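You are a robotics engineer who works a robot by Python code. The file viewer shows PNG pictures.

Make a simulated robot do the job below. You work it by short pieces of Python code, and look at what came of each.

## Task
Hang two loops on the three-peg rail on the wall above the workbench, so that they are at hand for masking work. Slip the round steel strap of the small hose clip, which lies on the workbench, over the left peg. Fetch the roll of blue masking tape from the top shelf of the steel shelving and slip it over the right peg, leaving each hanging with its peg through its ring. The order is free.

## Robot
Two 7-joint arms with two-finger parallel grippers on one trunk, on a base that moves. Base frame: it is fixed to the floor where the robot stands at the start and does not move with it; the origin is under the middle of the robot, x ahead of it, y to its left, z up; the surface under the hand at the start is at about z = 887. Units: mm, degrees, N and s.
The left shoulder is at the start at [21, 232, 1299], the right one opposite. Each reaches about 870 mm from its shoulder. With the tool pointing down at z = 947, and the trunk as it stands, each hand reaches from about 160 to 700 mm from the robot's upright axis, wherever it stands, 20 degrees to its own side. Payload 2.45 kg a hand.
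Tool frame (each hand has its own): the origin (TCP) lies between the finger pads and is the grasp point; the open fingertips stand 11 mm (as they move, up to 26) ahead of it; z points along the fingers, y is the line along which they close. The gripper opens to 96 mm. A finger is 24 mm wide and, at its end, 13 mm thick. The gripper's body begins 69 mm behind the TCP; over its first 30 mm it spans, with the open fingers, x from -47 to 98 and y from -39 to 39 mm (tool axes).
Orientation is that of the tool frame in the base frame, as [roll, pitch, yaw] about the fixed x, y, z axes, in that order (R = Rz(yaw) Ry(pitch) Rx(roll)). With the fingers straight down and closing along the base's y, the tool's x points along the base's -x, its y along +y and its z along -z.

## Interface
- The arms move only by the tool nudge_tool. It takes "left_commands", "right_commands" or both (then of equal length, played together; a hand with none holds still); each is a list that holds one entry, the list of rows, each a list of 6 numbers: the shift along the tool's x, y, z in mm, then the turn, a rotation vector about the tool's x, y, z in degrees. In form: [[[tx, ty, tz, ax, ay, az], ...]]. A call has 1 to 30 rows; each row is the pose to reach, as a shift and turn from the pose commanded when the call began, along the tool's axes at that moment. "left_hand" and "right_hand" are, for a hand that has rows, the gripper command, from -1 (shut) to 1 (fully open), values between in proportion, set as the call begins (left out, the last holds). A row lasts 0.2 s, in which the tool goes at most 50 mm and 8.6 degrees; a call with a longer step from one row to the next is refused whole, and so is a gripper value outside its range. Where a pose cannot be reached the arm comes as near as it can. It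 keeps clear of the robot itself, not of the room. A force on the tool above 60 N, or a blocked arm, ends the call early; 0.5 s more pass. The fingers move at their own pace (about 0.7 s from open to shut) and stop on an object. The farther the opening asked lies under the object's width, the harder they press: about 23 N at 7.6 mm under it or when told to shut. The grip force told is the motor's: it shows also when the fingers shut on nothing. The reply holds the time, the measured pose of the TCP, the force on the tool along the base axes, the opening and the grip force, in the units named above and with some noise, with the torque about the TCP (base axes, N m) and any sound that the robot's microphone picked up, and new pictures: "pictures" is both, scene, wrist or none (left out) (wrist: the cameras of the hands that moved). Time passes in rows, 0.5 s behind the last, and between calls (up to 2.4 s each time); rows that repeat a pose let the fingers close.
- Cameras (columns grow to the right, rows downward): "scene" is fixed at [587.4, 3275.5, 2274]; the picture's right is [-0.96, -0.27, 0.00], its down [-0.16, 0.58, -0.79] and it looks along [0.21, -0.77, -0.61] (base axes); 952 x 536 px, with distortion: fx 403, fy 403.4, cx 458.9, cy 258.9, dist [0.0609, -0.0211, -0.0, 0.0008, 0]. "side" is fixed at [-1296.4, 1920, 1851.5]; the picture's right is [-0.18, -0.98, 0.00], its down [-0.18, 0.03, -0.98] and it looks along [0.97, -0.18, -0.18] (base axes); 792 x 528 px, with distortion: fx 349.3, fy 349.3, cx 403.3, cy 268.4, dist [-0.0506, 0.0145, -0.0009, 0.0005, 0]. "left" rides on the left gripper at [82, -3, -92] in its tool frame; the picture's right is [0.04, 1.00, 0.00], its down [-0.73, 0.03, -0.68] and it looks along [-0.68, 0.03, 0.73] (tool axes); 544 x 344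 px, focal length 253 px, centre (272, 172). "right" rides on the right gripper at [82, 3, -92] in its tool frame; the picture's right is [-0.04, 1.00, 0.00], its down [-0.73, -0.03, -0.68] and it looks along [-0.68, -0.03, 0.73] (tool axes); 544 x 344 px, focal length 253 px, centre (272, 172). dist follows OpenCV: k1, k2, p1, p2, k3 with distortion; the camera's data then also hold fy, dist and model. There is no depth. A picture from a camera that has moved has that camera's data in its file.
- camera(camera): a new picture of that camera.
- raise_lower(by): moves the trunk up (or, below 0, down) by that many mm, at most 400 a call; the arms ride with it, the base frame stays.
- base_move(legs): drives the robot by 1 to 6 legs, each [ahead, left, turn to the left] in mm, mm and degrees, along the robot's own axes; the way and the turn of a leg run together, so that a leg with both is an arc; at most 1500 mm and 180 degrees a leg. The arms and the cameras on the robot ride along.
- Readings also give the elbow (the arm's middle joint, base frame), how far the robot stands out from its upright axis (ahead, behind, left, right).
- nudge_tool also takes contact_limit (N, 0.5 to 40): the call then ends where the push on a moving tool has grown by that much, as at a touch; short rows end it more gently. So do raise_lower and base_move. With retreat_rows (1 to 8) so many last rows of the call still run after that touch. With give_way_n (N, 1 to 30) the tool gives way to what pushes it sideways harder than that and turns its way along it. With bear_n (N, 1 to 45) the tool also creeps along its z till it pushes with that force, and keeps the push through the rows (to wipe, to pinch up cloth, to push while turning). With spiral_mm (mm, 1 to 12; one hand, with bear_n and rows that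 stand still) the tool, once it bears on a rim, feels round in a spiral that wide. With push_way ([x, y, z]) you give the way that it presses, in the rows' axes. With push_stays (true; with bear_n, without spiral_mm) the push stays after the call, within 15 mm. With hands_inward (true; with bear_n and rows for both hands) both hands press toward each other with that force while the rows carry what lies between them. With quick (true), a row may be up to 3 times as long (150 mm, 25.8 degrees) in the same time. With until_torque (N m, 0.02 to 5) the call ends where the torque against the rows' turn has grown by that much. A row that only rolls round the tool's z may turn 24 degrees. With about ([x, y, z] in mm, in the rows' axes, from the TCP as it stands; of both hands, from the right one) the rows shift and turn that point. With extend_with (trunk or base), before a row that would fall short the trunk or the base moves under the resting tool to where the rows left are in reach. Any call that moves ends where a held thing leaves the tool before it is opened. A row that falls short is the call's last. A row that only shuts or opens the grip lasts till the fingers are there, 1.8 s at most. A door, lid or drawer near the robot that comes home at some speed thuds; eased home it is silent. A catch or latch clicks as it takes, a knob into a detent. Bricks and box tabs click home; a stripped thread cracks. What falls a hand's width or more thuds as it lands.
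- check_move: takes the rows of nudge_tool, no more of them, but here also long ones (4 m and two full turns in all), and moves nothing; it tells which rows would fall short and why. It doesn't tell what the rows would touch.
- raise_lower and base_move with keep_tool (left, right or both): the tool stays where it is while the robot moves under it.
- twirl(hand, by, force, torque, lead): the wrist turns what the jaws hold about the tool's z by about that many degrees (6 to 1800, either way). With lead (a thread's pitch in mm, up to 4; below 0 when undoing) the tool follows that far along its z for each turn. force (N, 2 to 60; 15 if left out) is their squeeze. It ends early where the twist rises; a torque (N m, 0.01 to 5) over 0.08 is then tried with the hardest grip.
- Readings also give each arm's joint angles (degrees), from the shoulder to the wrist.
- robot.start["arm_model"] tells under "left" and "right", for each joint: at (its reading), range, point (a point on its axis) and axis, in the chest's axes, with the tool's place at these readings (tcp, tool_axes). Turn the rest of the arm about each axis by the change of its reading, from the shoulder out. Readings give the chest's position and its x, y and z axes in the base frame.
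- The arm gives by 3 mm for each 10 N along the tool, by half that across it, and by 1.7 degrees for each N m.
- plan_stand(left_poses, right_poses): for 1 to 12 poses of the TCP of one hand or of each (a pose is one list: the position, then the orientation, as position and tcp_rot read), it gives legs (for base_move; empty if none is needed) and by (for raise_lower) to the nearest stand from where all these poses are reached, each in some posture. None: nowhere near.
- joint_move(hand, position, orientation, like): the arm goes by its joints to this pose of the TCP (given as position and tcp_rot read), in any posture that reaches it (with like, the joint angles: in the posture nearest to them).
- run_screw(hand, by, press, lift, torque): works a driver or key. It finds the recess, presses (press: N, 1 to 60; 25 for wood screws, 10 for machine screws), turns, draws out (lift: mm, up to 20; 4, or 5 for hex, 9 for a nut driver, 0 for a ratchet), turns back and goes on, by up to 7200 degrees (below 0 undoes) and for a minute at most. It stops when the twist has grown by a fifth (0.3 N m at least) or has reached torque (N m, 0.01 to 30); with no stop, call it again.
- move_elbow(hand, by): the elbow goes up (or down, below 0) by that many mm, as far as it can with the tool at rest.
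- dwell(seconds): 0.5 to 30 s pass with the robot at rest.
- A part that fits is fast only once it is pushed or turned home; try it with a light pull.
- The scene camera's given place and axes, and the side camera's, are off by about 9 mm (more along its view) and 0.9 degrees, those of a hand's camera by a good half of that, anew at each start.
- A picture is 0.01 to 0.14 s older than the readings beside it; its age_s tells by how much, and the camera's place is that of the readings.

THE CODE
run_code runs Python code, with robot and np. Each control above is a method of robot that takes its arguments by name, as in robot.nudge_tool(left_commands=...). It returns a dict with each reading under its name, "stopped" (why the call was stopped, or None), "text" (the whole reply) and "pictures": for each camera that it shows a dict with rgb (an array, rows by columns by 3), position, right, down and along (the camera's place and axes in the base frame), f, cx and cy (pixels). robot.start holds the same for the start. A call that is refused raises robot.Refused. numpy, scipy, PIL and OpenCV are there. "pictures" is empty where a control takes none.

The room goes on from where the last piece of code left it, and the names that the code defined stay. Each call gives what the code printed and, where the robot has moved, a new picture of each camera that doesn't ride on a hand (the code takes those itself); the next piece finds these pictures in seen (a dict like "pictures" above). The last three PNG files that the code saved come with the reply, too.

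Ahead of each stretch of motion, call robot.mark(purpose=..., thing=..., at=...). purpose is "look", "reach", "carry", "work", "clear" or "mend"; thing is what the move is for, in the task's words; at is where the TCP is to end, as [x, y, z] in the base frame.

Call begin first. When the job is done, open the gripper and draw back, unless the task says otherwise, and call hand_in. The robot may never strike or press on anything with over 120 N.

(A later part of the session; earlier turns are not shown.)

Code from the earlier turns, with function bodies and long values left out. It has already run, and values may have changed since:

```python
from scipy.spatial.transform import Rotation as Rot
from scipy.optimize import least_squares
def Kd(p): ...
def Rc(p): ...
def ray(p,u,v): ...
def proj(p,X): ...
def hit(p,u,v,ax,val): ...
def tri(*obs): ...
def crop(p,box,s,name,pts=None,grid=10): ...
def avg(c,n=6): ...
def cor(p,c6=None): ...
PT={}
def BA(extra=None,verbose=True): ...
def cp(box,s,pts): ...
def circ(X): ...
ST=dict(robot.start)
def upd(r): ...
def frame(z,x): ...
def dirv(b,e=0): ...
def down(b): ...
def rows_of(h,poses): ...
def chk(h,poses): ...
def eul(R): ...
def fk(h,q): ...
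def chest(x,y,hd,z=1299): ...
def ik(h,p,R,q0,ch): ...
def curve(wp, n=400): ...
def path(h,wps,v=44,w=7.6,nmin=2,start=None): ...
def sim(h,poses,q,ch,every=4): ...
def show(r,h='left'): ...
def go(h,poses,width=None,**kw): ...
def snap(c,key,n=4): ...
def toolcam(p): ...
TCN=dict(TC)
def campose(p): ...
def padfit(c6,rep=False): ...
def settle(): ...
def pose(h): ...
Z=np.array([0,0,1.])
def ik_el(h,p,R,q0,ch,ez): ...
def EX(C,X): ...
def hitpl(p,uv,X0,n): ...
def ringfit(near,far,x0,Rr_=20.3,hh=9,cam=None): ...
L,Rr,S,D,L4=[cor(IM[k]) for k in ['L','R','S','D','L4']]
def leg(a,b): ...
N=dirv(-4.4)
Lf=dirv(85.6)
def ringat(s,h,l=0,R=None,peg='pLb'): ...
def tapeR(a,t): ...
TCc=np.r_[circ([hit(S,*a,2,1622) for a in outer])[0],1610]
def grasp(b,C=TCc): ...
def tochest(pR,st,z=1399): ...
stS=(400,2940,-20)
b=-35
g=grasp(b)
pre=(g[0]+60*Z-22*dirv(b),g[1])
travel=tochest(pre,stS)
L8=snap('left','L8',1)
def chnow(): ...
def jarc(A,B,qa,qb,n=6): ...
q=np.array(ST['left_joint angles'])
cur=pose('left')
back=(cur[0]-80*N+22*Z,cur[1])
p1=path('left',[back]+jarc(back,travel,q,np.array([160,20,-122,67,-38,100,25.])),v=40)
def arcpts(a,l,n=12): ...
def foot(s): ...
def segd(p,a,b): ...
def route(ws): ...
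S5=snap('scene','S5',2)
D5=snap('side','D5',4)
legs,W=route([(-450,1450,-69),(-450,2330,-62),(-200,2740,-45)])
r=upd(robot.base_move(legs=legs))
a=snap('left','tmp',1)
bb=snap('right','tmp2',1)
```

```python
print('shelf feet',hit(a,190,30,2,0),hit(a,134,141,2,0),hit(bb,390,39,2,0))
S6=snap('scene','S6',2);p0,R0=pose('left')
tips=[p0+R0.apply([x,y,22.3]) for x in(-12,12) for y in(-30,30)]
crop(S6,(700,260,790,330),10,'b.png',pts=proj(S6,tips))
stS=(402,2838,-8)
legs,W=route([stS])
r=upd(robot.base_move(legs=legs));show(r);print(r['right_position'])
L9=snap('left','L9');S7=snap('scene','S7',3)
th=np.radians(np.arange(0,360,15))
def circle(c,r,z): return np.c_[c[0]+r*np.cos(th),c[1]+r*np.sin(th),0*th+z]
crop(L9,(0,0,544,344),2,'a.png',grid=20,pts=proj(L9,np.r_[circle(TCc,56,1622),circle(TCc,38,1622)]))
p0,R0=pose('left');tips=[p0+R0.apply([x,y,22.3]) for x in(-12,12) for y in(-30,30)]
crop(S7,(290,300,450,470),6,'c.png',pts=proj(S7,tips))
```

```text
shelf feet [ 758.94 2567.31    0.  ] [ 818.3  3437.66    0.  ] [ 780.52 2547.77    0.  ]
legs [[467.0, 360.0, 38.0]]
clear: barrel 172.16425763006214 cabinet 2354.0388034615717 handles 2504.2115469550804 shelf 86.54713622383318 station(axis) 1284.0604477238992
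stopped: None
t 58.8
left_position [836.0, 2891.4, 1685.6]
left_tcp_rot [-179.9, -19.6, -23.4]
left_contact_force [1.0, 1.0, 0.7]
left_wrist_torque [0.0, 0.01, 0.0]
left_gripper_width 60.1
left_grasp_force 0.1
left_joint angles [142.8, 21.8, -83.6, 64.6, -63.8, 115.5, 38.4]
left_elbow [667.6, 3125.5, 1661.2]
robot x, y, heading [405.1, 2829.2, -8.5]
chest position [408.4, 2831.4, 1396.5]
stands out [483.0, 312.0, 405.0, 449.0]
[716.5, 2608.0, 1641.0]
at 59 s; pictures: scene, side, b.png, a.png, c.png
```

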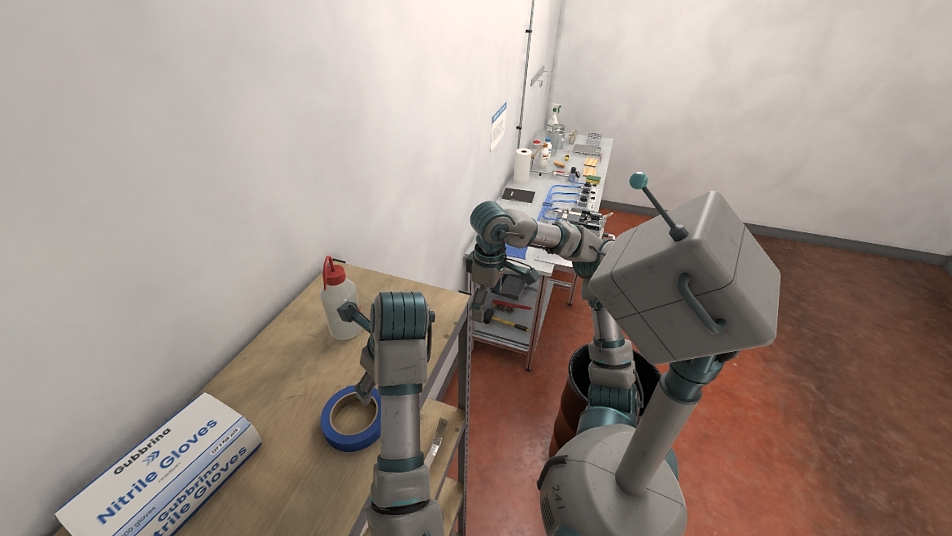

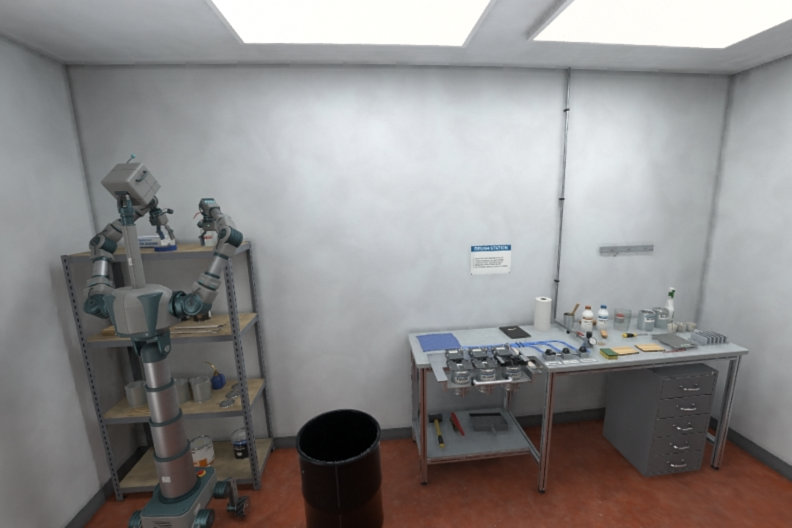

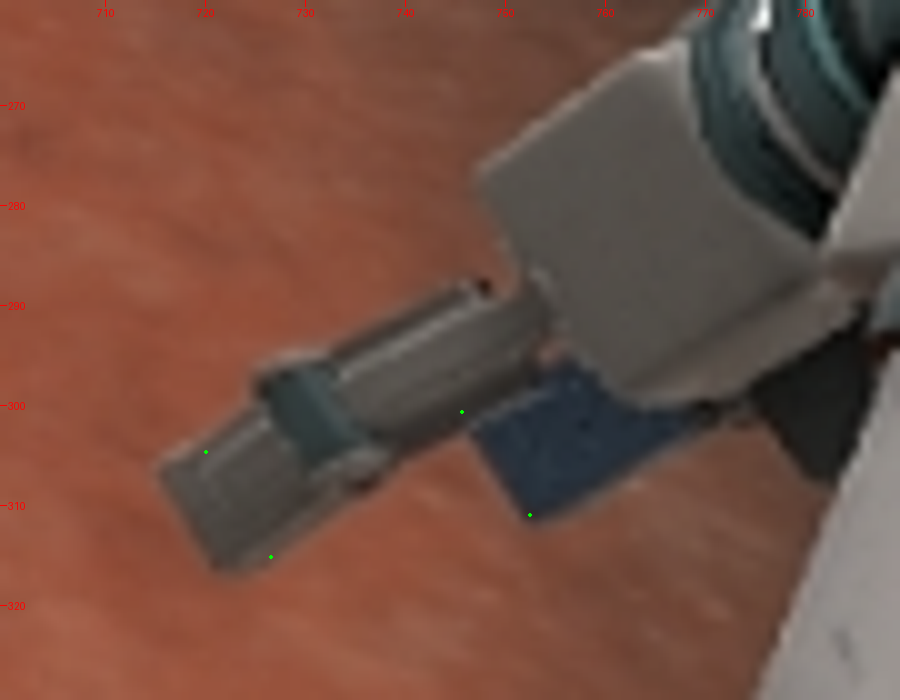

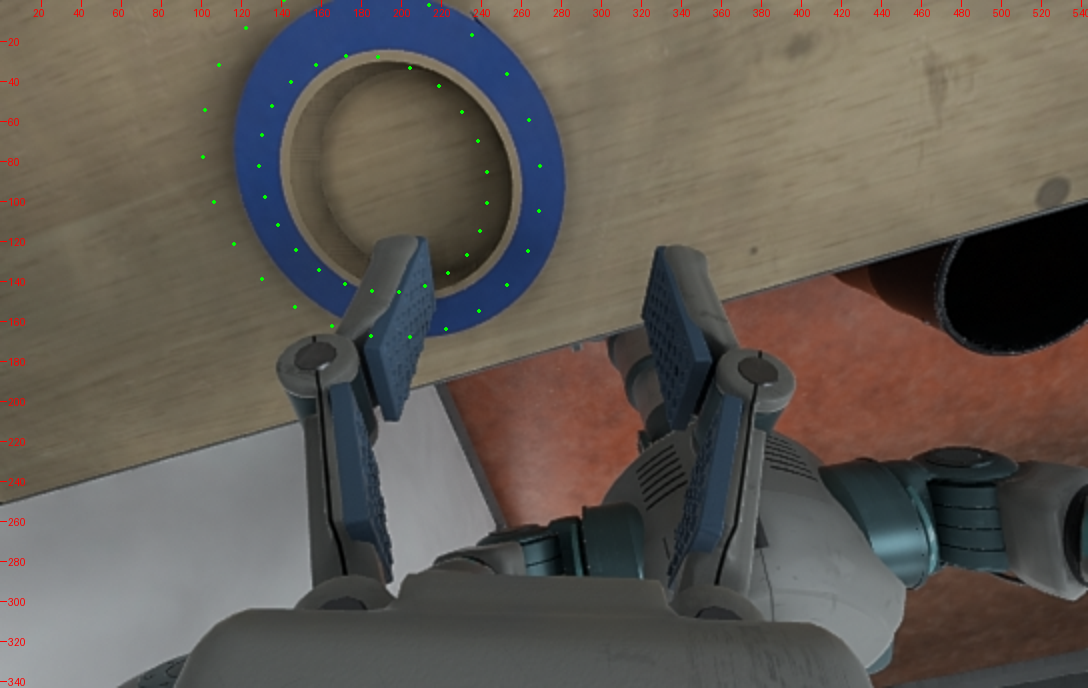

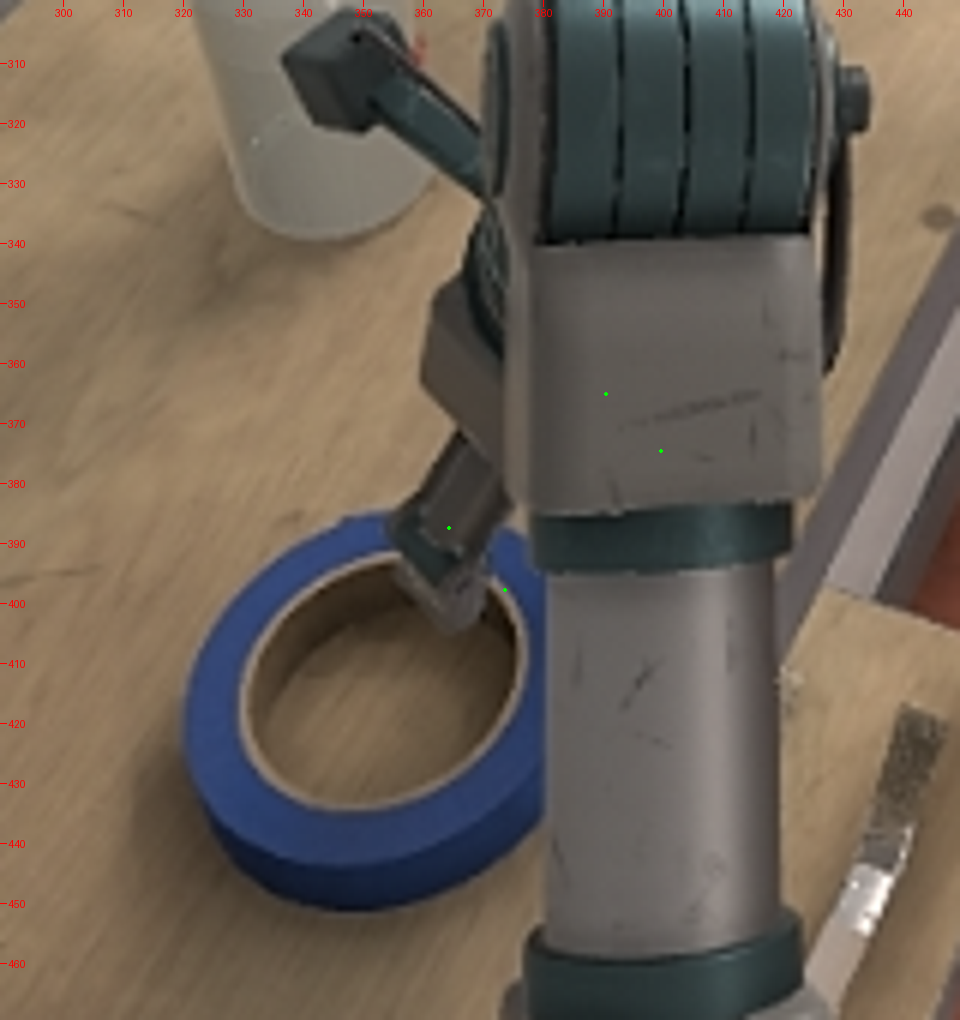

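```python
crop(L9,(105,0,295,175),6,'a.png',grid=10)
im=L9['rgb'].astype(float);blue=(im[...,2]-im[...,0])
def edges(blue,c,angs,r0,r1,thr=20):
    from scipy.ndimage import map_coordinates
    ins,outs=[],[]
    for a in np.radians(angs):
        rr=np.arange(r0,r1,.1);u=c[0]+rr*np.cos(a);v=c[1]+rr*np.sin(a)
        val=map_coordinates(blue,[v,u],order=1,mode='nearest')>thr;i=np.where(val)[0]
        ins.append((u[i[0]],v[i[0]]))
        if v[i[-1]]>2: outs.append((u[i[-1]],v[i[-1]]))
    return ins,outs
ei,eo=edges(blue,(200,84),np.r_[130:420:10],45,100)
for z in(1616,1619,1622,1625): print(z,circ([hit(L9,*a,2,z) for a in eo]),circ([hit(L9,*a,2,z) for a in ei]))
```

```text
1616 (array([ 875.87, 2923.34]), np.float64(56.89737782379699), np.float64(0.12588576764934087)) (array([ 875.57, 2923.45]), np.float64(41.895043066428556), np.float64(0.0535056976381895))
1619 (array([ 875.87, 2922.49]), np.float64(55.97254549498459), np.float64(0.12383957093343716)) (array([ 875.57, 2922.6 ]), np.float64(41.2140645799171), np.float64(0.05263599501149575))
1622 (array([ 875.87, 2921.64]), np.float64(55.0477131664336), np.float64(0.12179337421759978)) (array([ 875.58, 2921.75]), np.float64(40.53308609321197), np.float64(0.051766292384829694))
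1625 (array([ 875.87, 2920.8 ]), np.float64(54.12288083765843), np.float64(0.11974717750173881)) (array([ 875.59, 2920.9 ]), np.float64(39.85210760674726), np.float64(0.050896589758157224))
at 59 s; pictures: a.png
```

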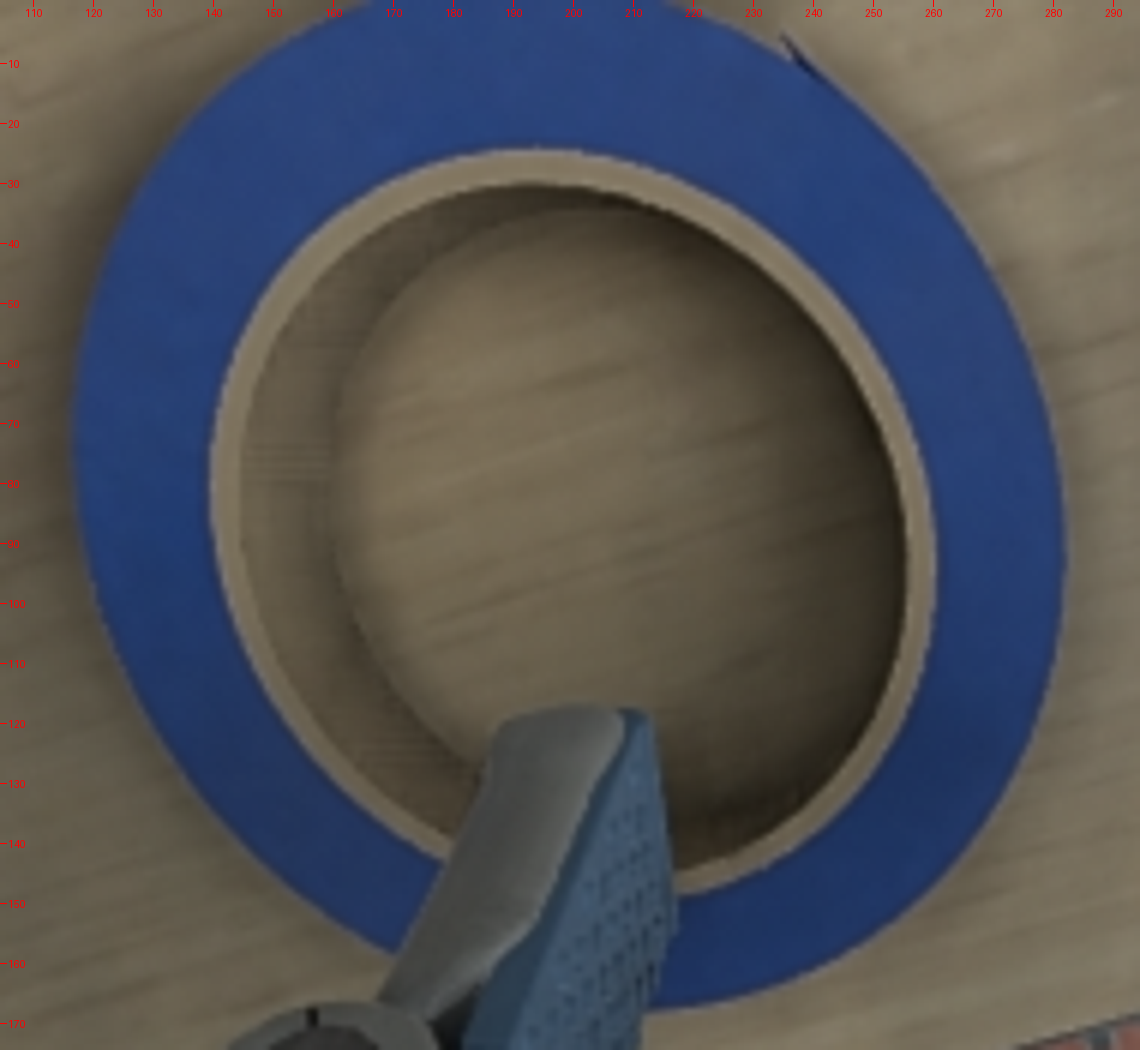

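```python
TCc=np.array([875.7,2922.6,1607.0]);b=-23.4
g=grasp(b,TCc);g=(g[0]+0.5*Z,g[1]);print(g[0])
pth=path('left',[g],v=15);t=chk('left',pth);print(t)
if 'every row' in t:
    robot.mark(purpose='reach',thing='roll of blue masking tape',at=[float(v) for v in g[0]])
    r=go('left',pth,width=44);show(r)
    L10=snap('left','L10');print(pose('left')[0])
    crop(L10,(40,20,400,260),3,'a.png',grid=20,pts=proj(L10,np.r_[circle(TCc,56,1618.5),circle(TCc,38,1618.5),circle(TCc,38,1594.5)]))
```

```text
[ 853.04 2882.83 1627.  ]
every row is in reach
stopped: None
t 60.8
left_position [852.3, 2885.8, 1627.9]
left_tcp_rot [-179.7, -20.0, -23.5]
left_contact_force [0.1, 0.3, 0.6]
left_wrist_torque [0.0, -0.02, -0.01]
left_gripper_width 44.1
left_grasp_force 0.1
left_joint angles [143.0, 26.9, -92.9, 77.1, -60.0, 104.4, 40.7]
left_elbow [668.9, 3157.5, 1651.9]
robot x, y, heading [405.1, 2828.9, -8.5]
chest position [408.0, 2831.2, 1396.4]
stands out [500.0, 312.0, 431.0, 449.0]
[ 851.75 2884.53 1625.84]
at 61 s; pictures: scene, side, a.png
```

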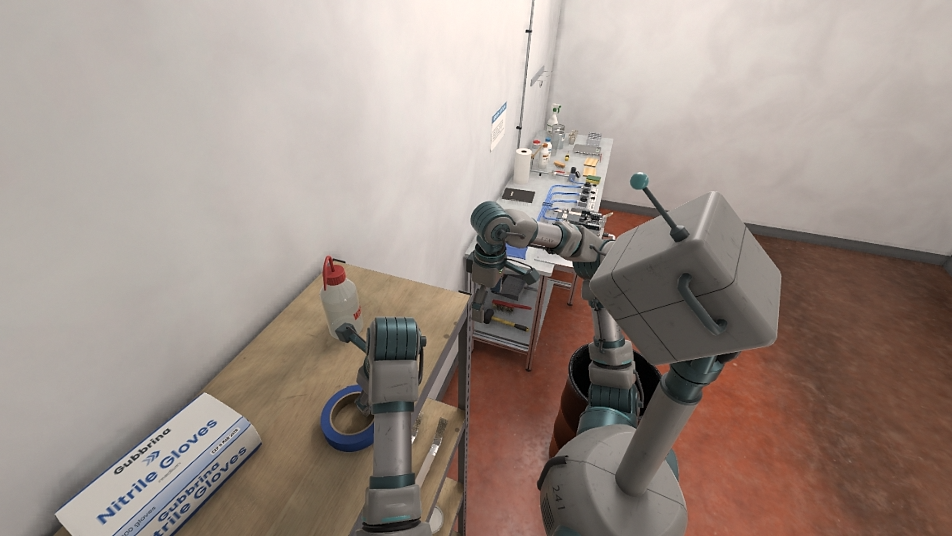

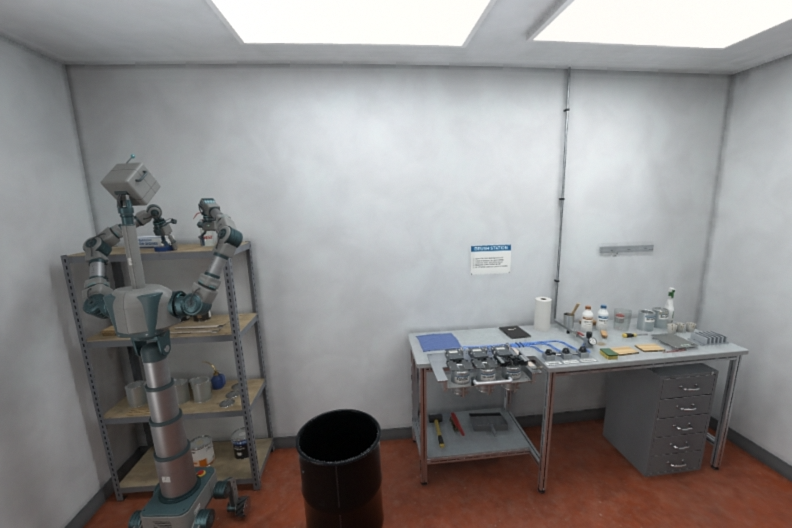

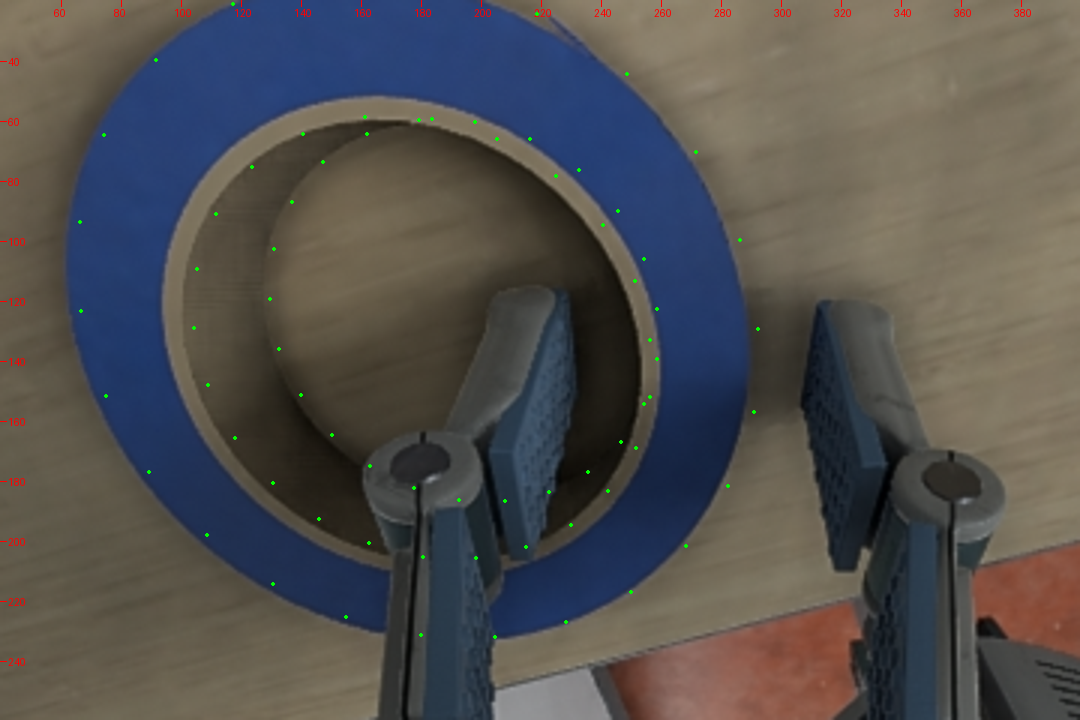

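```python
r=upd(robot.nudge_tool(left_commands=[[[0,0,0,0,0,0]]],left_hand=-1));show(r)
if 13<r['left_gripper_width']<26:
    robot.mark(purpose='carry',thing='roll of blue masking tape',at=[885,-325,1375])
    cur=pose('left')
    r=go('left',path('left',[(cur[0]+20*Z-2*N,cur[1]),(cur[0]+45*Z-14*N,cur[1])],v=14));show(r)
L11=snap('left','L11');crop(L11,(0,0,400,290),3,'a.png',grid=20)
```

```text
stopped: None
t 61.5
left_position [851.8, 2885.4, 1627.4]
left_tcp_rot [-179.8, -19.9, -23.4]
left_contact_force [0.9, -0.8, 1.3]
left_wrist_torque [-0.05, 0.04, -0.01]
left_gripper_width 20.1
left_grasp_force 22.8
left_joint angles [143.0, 26.9, -92.8, 76.8, -60.0, 104.6, 40.6]
left_elbow [668.9, 3157.5, 1651.9]
robot x, y, heading [405.1, 2828.9, -8.5]
chest position [407.9, 2832.2, 1395.7]
stands out [500.0, 312.0, 430.0, 449.0]
stopped: None
t 63.1
left_position [840.5, 2886.2, 1671.6]
left_tcp_rot [-179.8, -19.9, -23.5]
left_contact_force [-0.6, -0.2, -1.0]
left_wrist_torque [-0.06, 0.01, -0.03]
left_gripper_width 20.1
left_grasp_force 22.9
left_joint angles [145.8, 22.7, -91.4, 67.4, -59.1, 110.1, 37.5]
left_elbow [655.6, 3135.2, 1667.4]
robot x, y, heading [405.1, 2828.9, -8.5]
chest position [408.0, 2832.2, 1395.7]
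stands out [488.0, 312.0, 406.0, 449.0]
at 63 s; pictures: scene, side, a.png
```

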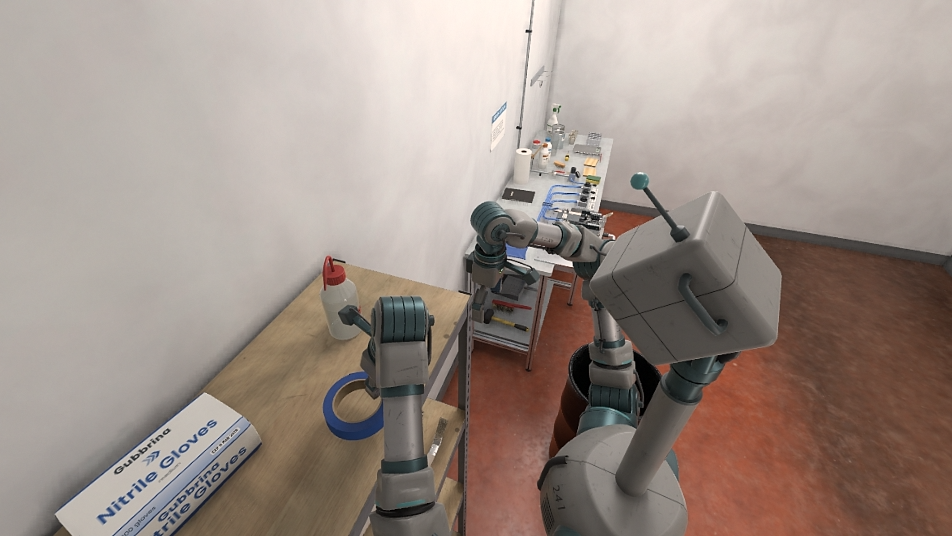

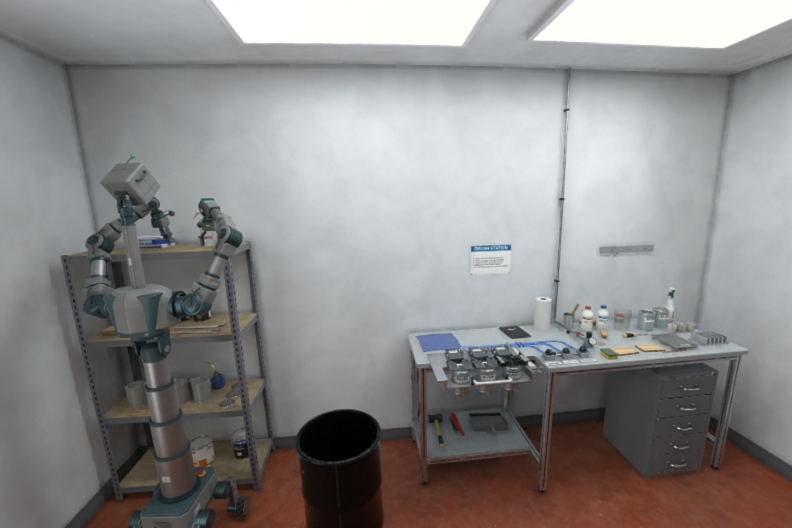

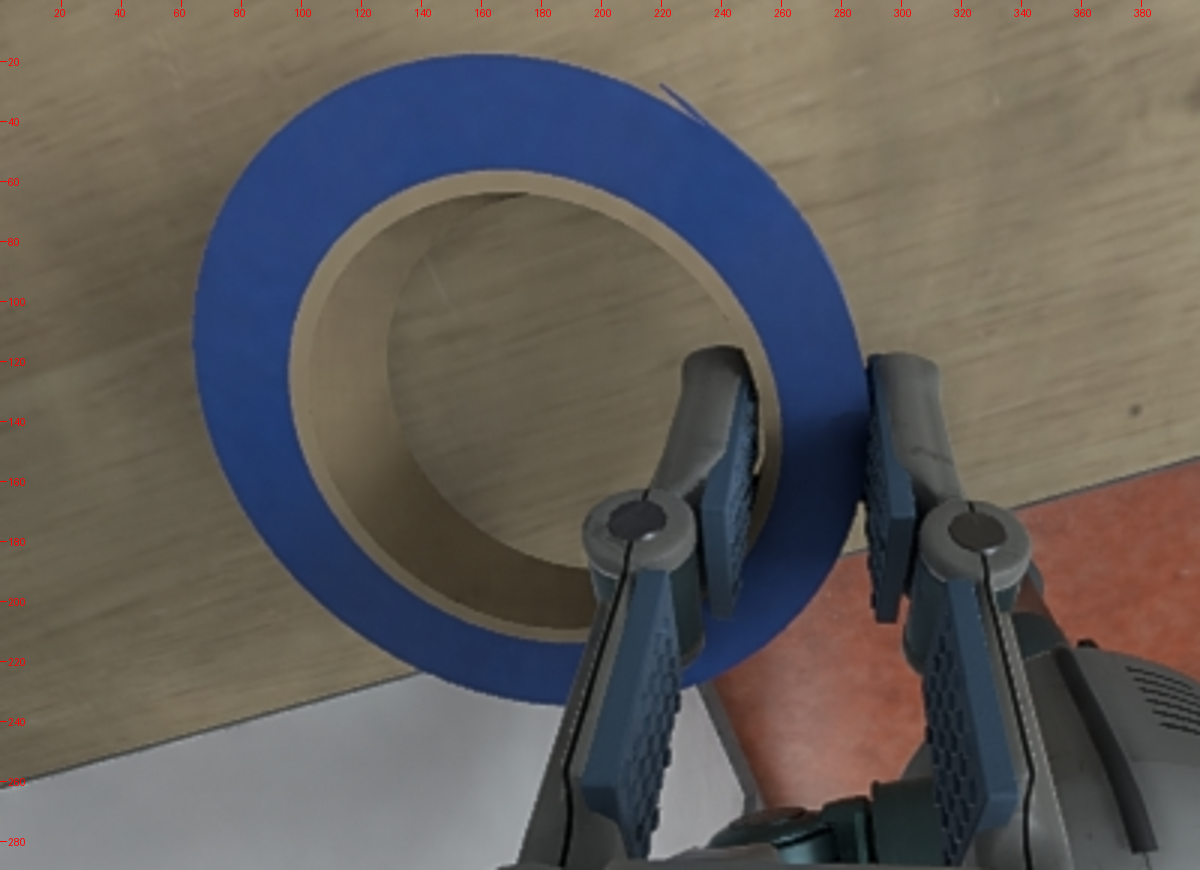

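```python
def tapefit(p,c=(178,135),angs=np.r_[100:340:10],x0=(0,-45,8,-20,0)):
    im=p['rgb'].astype(float);bl=(im[...,2]-im[...,0])/(im.sum(2)+1)*300
    ei,eo=edges(bl,c,angs,55,135,thr=45);q=cor(TCN)
    def f(x):
        a=Rot.from_euler('yx',x[3:5],degrees=True).apply([0,0,1.]);c1=x[:3]
        return [np.linalg.norm(hitpl(q,uv,c1,a)-c1)-41.3 for uv in ei]+[np.linalg.norm(hitpl(q,uv,c1,a)-c1)-56.1 for uv in eo]
    s=least_squares(f,x0,loss='soft_l1',f_scale=.3);a=Rot.from_euler('yx',s.x[3:5],degrees=True).apply([0,0,1.])
    print('tape face',s.x,'rms',np.median(np.abs(s.fun)).round(2));return s.x[:3]+12*a,a
cTape,aTape=tapefit(L11);print(cTape,aTape)
D6=snap('side','D6',4);crop(D6,(590,340,792,500),6,'a.png')
def hang(s,h,phi=125,l=0):
    t=Z*np.cos(np.radians(phi))-Lf*np.sin(np.radians(phi));R=tapeR(N,t);return PT['pRb']-s*N+h*Z+l*Lf-R.apply(cTape),R
cur=pose('left');q0=np.array(ST['left_joint angles'])
for stH in[(-65,-170,-72),(-70,-240,-65)]:
  for phi in(110,135):
    A=tochest(hang(150,-8,phi),stH,1396);B=tochest(hang(36,-36,phi),stH,1396)
    print(stH,phi,hang(36,-36,phi)[0])
    p2=path('left',jarc(cur,A,q0,np.array([135,80,-110,75,-135,70,-90.])))
    p3=path('left',[B],start=A,v=40)
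    sim('left',p2+p3,q0,chnow(),8);print(len(p2),chk('left',p2+p3))
```

```text
tape face [  1.5  -45.55   8.62 -19.37  -0.41] rms 0.22
[ -2.47 -45.47  19.94] [-0.33  0.01  0.94]
(-65, -170, -72) 110 [ 892.2  -325.71 1367.6 ]
qa [146.  22. -92.  67. -59. 110.  37.] qb [ 145.  112. -123.  107. -164.   55.  -55.]
0 [ 848. 2894. 1672.] [146.  23. -92.  67. -61. 109.  36.] 0.0 [ 660. 3139. 1666.]
8 [ 986. 3183. 1642.] [ 145.   54. -103.   81.  -97.   91.    4.] 0.0 [ 631. 3300. 1577.]
16 [ 963. 3471. 1491.] [ 138.   93. -109.   98. -141.   66.  -36.] 0.0 [ 525. 3399. 1397.]
21 [ 913. 3518. 1395.] [ 138.  111. -118.  107. -164.   54.  -51.] 2.2 [ 456. 3395. 1315.]
22 [ 918. 3527. 1393.] [ 145.  112. -123.  105. -164.   53.  -55.] 2.1 [ 464. 3392. 1303.]
24 [ 945. 3571. 1380.] [ 160.  111. -135.   92. -164.   46.  -60.] 0.8 [ 494. 3387. 1293.]
27 [ 972. 3616. 1367.] [ 159.  102. -144.   78. -164.   34.  -51.] 0.0 [ 514. 3395. 1336.]
22 every row is in reach
(-65, -170, -72) 135 [ 893.4  -310.2  1379.82]
qa [146.  22. -92.  67. -59. 110.  37.] qb [ 133.  107. -111.  106. -156.   64.  -78.]
0 [ 848. 2894. 1672.] [145.  23. -92.  67. -61. 109.  35.] 0.0 [ 661. 3139. 1666.]
8 [ 991. 3178. 1615.] [ 143.   55. -102.   82.  -96.   91.   -8.] 0.0 [ 637. 3300. 1570.]
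16 [ 959. 3460. 1473.] [ 137.   92. -109.   99. -138.   73.  -57.] 0.0 [ 531. 3398. 1403.]
24 [ 931. 3579. 1392.] [ 125.  102. -109.   92. -155.   52.  -75.] 0.0 [ 482. 3403. 1364.]
27 [ 958. 3624. 1380.] [ 122.   96. -112.   77. -152.   42.  -75.] 0.0 [ 512. 3401. 1383.]
22 every row is in reach
(-70, -240, -65) 110 [ 892.2  -325.71 1367.6 ]
qa [146.  22. -92.  67. -59. 110.  37.] qb [ 143.  110. -123.  106. -161.   49.  -54.]
0 [ 848. 2894. 1672.] [145.  23. -92.  67. -61. 109.  36.] 0.0 [ 660. 3139. 1666.]
8 [ 995. 3172. 1638.] [ 144.   54. -102.   81.  -97.   89.    4.] 0.0 [ 636. 3297. 1576.]
16 [ 984. 3451. 1488.] [ 136.   92. -109.   98. -140.   61.  -36.] 0.0 [ 531. 3398. 1402.]
24 [ 975. 3542. 1380.] [ 124.  101. -116.   91. -163.   37.  -42.] 0.0 [ 489. 3402. 1365.]
27 [1008. 3584. 1367.] [ 128.   93. -126.   76. -164.   27.  -36.] 0.4 [ 526. 3398. 1385.]
22 every row is in reach
(-70, -240, -65) 135 [ 893.4  -310.2  1379.82]
qa [146.  22. -92.  67. -59. 110.  37.] qb [ 133.  106. -112.  106. -152.   59.  -80.]
0 [ 848. 2894. 1672.] [145.  23. -92.  67. -61. 109.  35.] 0.0 [ 661. 3139. 1665.]
8 [ 998. 3170. 1615.] [ 142.   55. -102.   82.  -95.   89.  -10.] 0.0 [ 640. 3299. 1568.]
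16 [ 977. 3442. 1474.] [ 135.   91. -108.   99. -136.   68.  -59.] 0.0 [ 535. 3397. 1407.]
24 [ 963. 3552. 1392.] [ 124.   99. -110.   91. -151.   47.  -77.] 0.0 [ 495. 3403. 1373.]
27 [ 995. 3594. 1380.] [ 120.   92. -112.   76. -148.   36.  -77.] 0.0 [ 529. 3398. 1393.]
22 every row is in reach
at 63 s; pictures: scene, side, a.png
```

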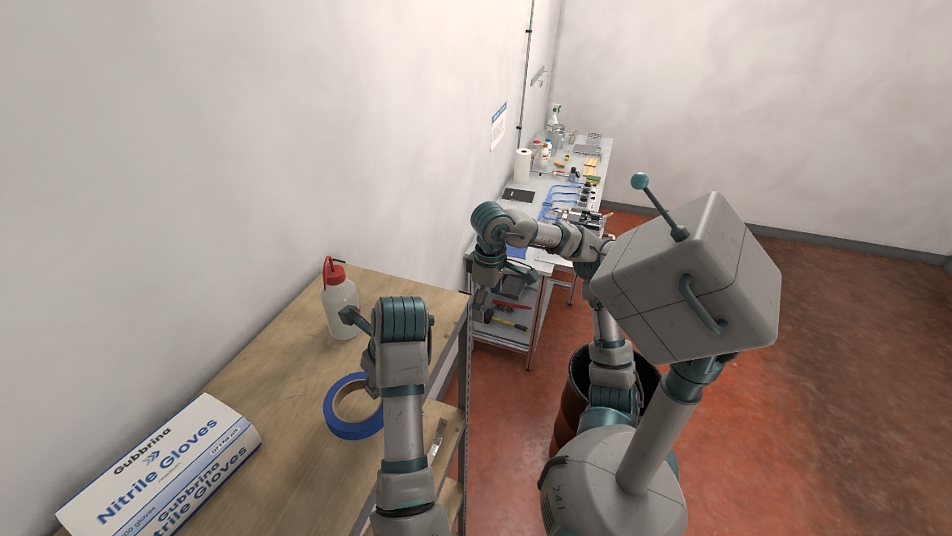

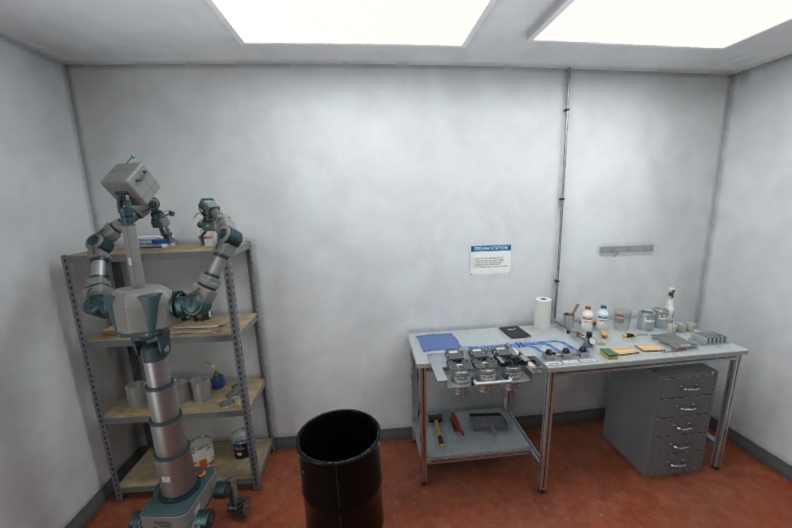

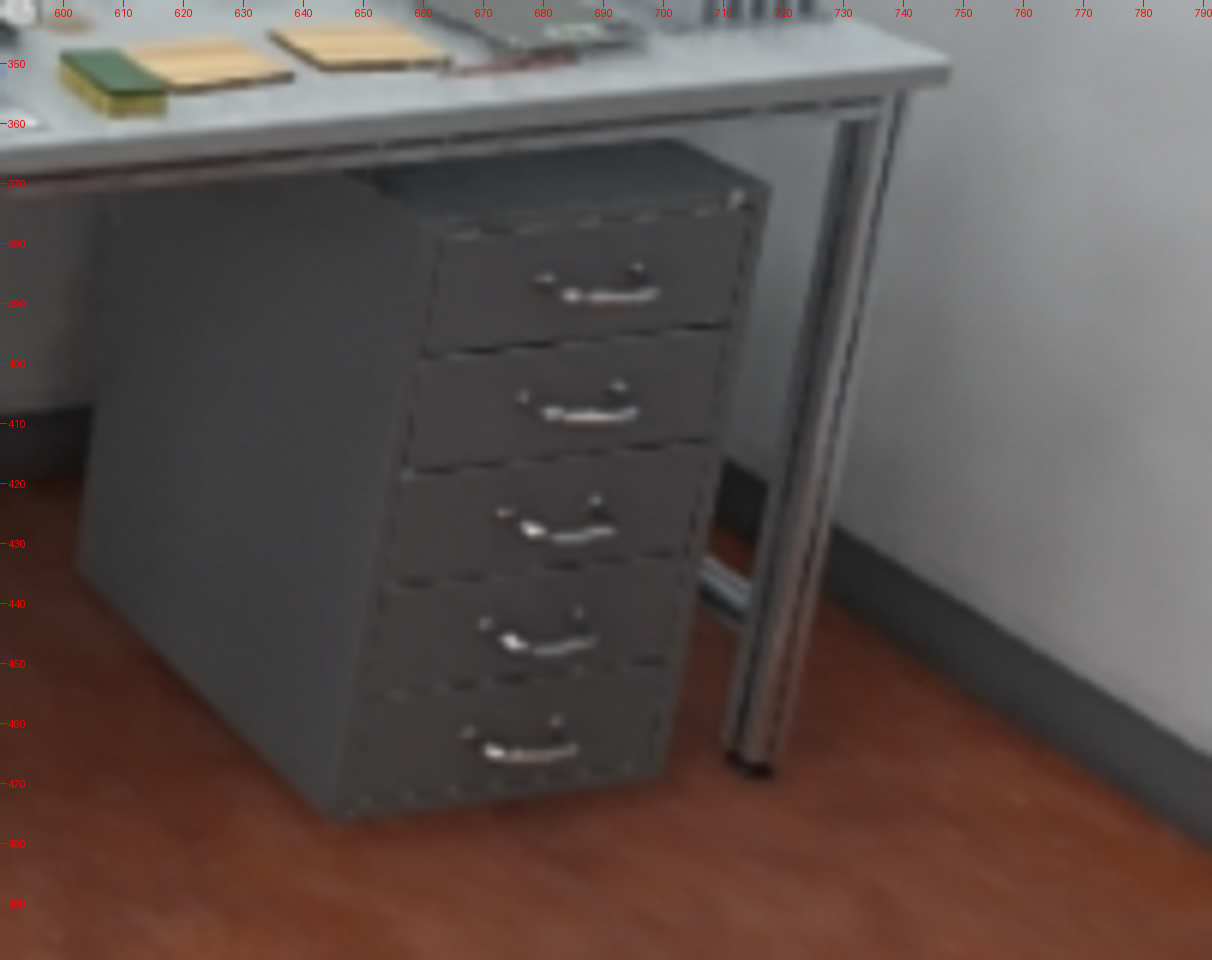

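```python
print('cab',hit(D,645,476,2,0),hit(D,700,468,2,0),'leg',hit(D,715,468,2,0),'wall',hit(D,790,480,2,0))
stH=(-115,-170,-68)
legs,W=route([(-200,2740,-40),(-460,2330,-62),(-460,1450,-68),(-240,430,-68)])
robot.mark(purpose='carry',thing='roll of blue masking tape',at=[float(v) for v in hang(36,-36,135)[0]])
r=upd(robot.base_move(legs=legs));show(r)
L12=snap('left','L12',2);crop(L12,(0,0,544,344),2,'a.png',grid=20)
print(tapefit(L12))
```

```text
cab [349.34  18.63   0.  ] [ 323.  -402.9    0. ] leg [ 299.95 -501.26    0.  ] wall [ 114.27 -862.89    0.  ]
legs [[-522.0, -334.0, -32.0], [156.0, -463.0, -22.0], [798.0, -372.0, -6.0], [1028.0, -178.0, 0.0]]
clear: barrel 112.69642589202721 cabinet 358.1762403129455 handles 446.8564972262549 shelf 81.13274036470335 station(axis) 567.9897857305314
stopped: None
t 78.7
left_position [71.2, 114.4, 1672.2]
left_tcp_rot [-179.7, -19.8, -80.8]
left_contact_force [-0.8, 0.6, -1.1]
left_wrist_torque [0.03, 0.07, 0.03]
left_gripper_width 20.1
left_grasp_force 23.0
left_joint angles [145.8, 22.7, -91.4, 67.3, -59.1, 110.1, 37.4]
left_elbow [183.4, 402.3, 1668.8]
robot x, y, heading [-207.6, 451.3, -65.9]
chest position [-206.6, 448.2, 1396.4]
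stands out [489.0, 300.0, 406.0, 449.0]
tape face [  1.59 -46.11  10.13 -21.79   1.35] rms 0.16
(array([ -2.86, -46.37,  21.27]), array([-0.37, -0.02,  0.93]))
at 79 s; pictures: scene, side, a.png
```

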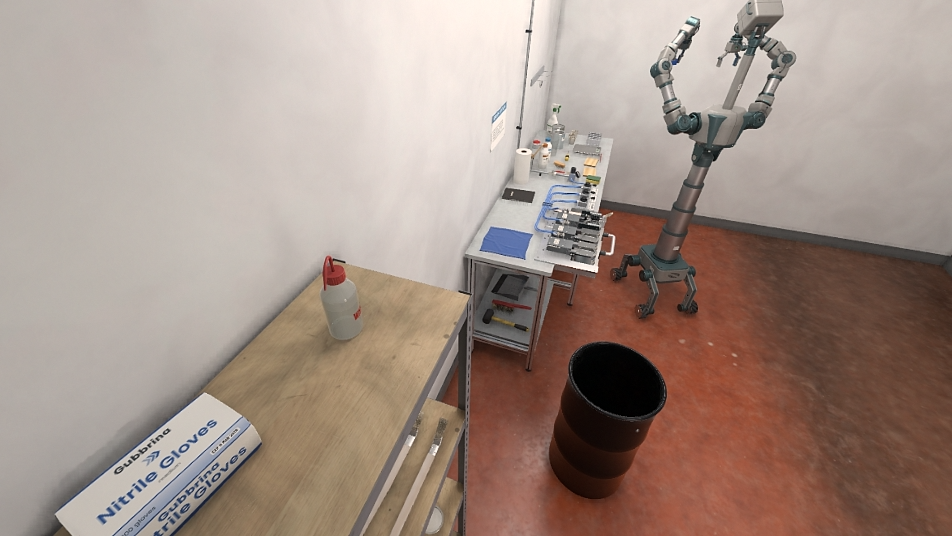

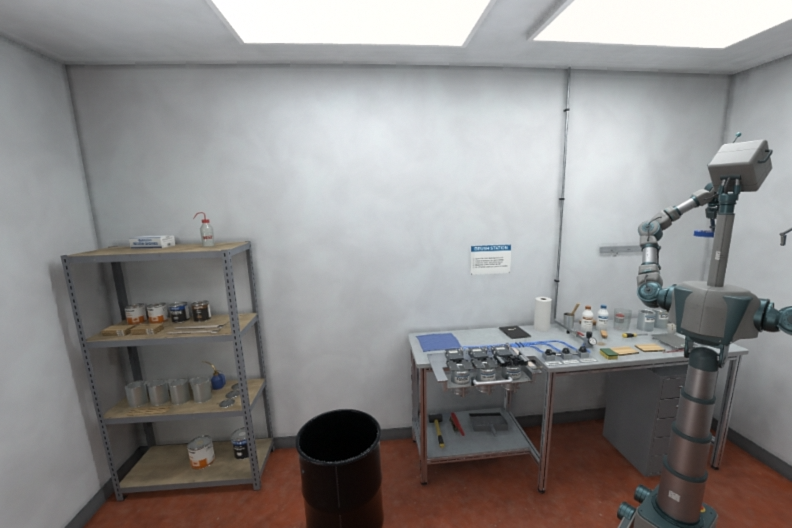

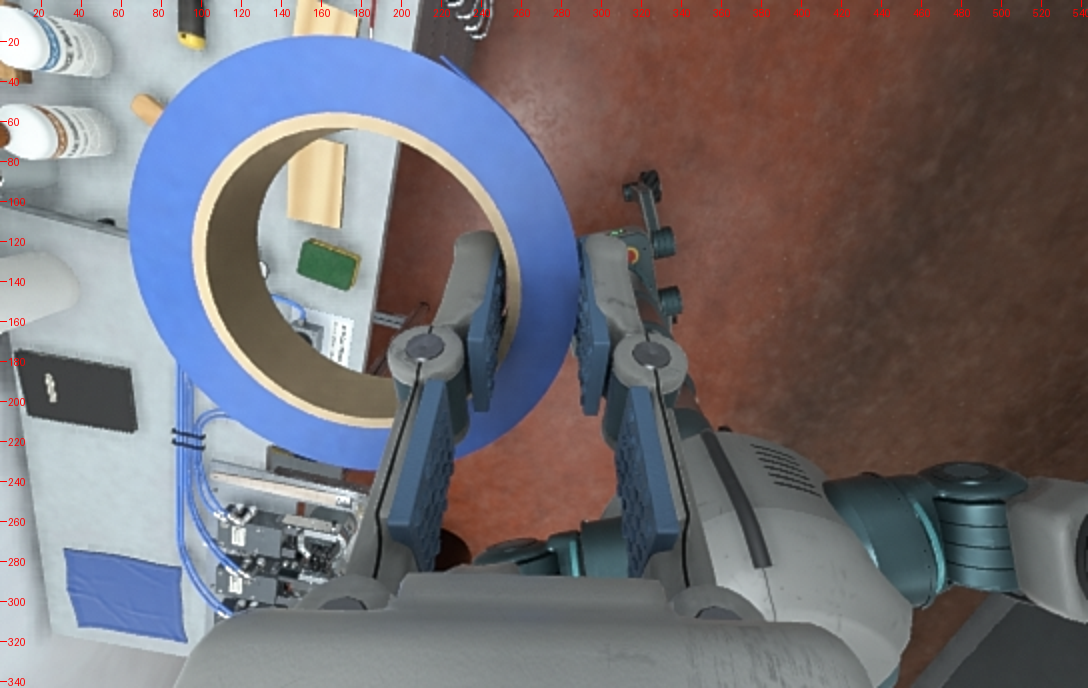

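```python
legs,W=route([stH])
r=upd(robot.base_move(legs=legs));show(r)
cur=pose('left');q0=np.array(ST['left_joint angles'])
A=hang(140,-8,135);B=hang(36,-36,135)
p2=path('left',jarc(cur,A,q0,np.array([135,80,-110,75,-135,70,-90.])),v=40,w=7)
p3=path('left',[B],start=A,v=45)
t=chk('left',p2+p3);print(len(p2),t)
print([np.round(p+R.apply(cTape)).tolist() for p,R in p2[::2]])
if 'every row' in t and not r['stopped']:
    r=go('left',p2);show(r)
    L13=snap('left','L13');print(pose('left')[0],A[0])
    pg=[PT['pRb'],PT['pRb']-73.5*N,PT['pRb']-87*N+10.3*Z,PT['pMb'],PT['pMb']-73.5*N,PT['pMb']-87*N+10.3*Z,PT['rRT'],PT['rRB']]
    crop(L13,(0,0,544,344),2,'a.png',grid=20,pts=proj(L13,pg))
    crop(L13,(90,40,280,220),6,'b.png',grid=10,pts=proj(L13,pg))
```

```text
legs [[608.0, -158.0, -2.0]]
clear: barrel 1014.1707000206632 cabinet 103.36183815366897 handles 78.58417309829167 shelf 1954.1304479300818 station(axis) 606.926231102265
stopped: None
t 82.9
left_position [146.1, -524.2, 1672.4]
left_tcp_rot [-179.8, -19.7, -83.2]
left_contact_force [-0.4, 0.1, -1.1]
left_wrist_torque [0.01, 0.03, 0.0]
left_gripper_width 20.1
left_grasp_force 22.8
left_joint angles [145.8, 22.6, -91.4, 67.3, -59.1, 110.2, 37.4]
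left_elbow [265.8, -241.2, 1667.4]
robot x, y, heading [-116.9, -175.9, -68.5]
chest position [-118.0, -179.0, 1395.4]
stands out [489.0, 312.0, 406.0, 449.0]
qa [145.  22. -92.  67. -59. 110.  37.] qb [ 131.   96. -116.   89. -152.   51.  -76.]
25 every row is in reach
[[203.0, -529.0, 1652.0], [265.0, -550.0, 1652.0], [342.0, -561.0, 1650.0], [419.0, -560.0, 1645.0], [493.0, -558.0, 1636.0], [564.0, -541.0, 1624.0], [628.0, -517.0, 1607.0], [686.0, -485.0, 1584.0], [732.0, -450.0, 1556.0], [768.0, -414.0, 1523.0], [790.0, -382.0, 1488.0], [803.0, -352.0, 1453.0], [807.0, -339.0, 1437.0]]
stopped: None
t 88.5
left_position [792.2, -299.8, 1410.5]
left_tcp_rot [-109.0, 41.8, -121.3]
left_contact_force [0.1, -1.0, -1.3]
left_wrist_torque [0.0, 0.09, -0.03]
left_gripper_width 20.1
left_grasp_force 22.7
left_joint angles [133.7, 96.6, -117.0, 89.0, -152.0, 52.1, -77.4]
left_elbow [424.8, 18.2, 1375.9]
robot x, y, heading [-116.8, -175.9, -68.5]
chest position [-114.8, -176.2, 1394.1]
stands out [487.0, 311.0, 836.0, 446.0]
[ 791.77 -300.5  1410.04] [ 789.7  -302.22 1407.82]
at 88 s; pictures: scene, side, a.png, b.png
```

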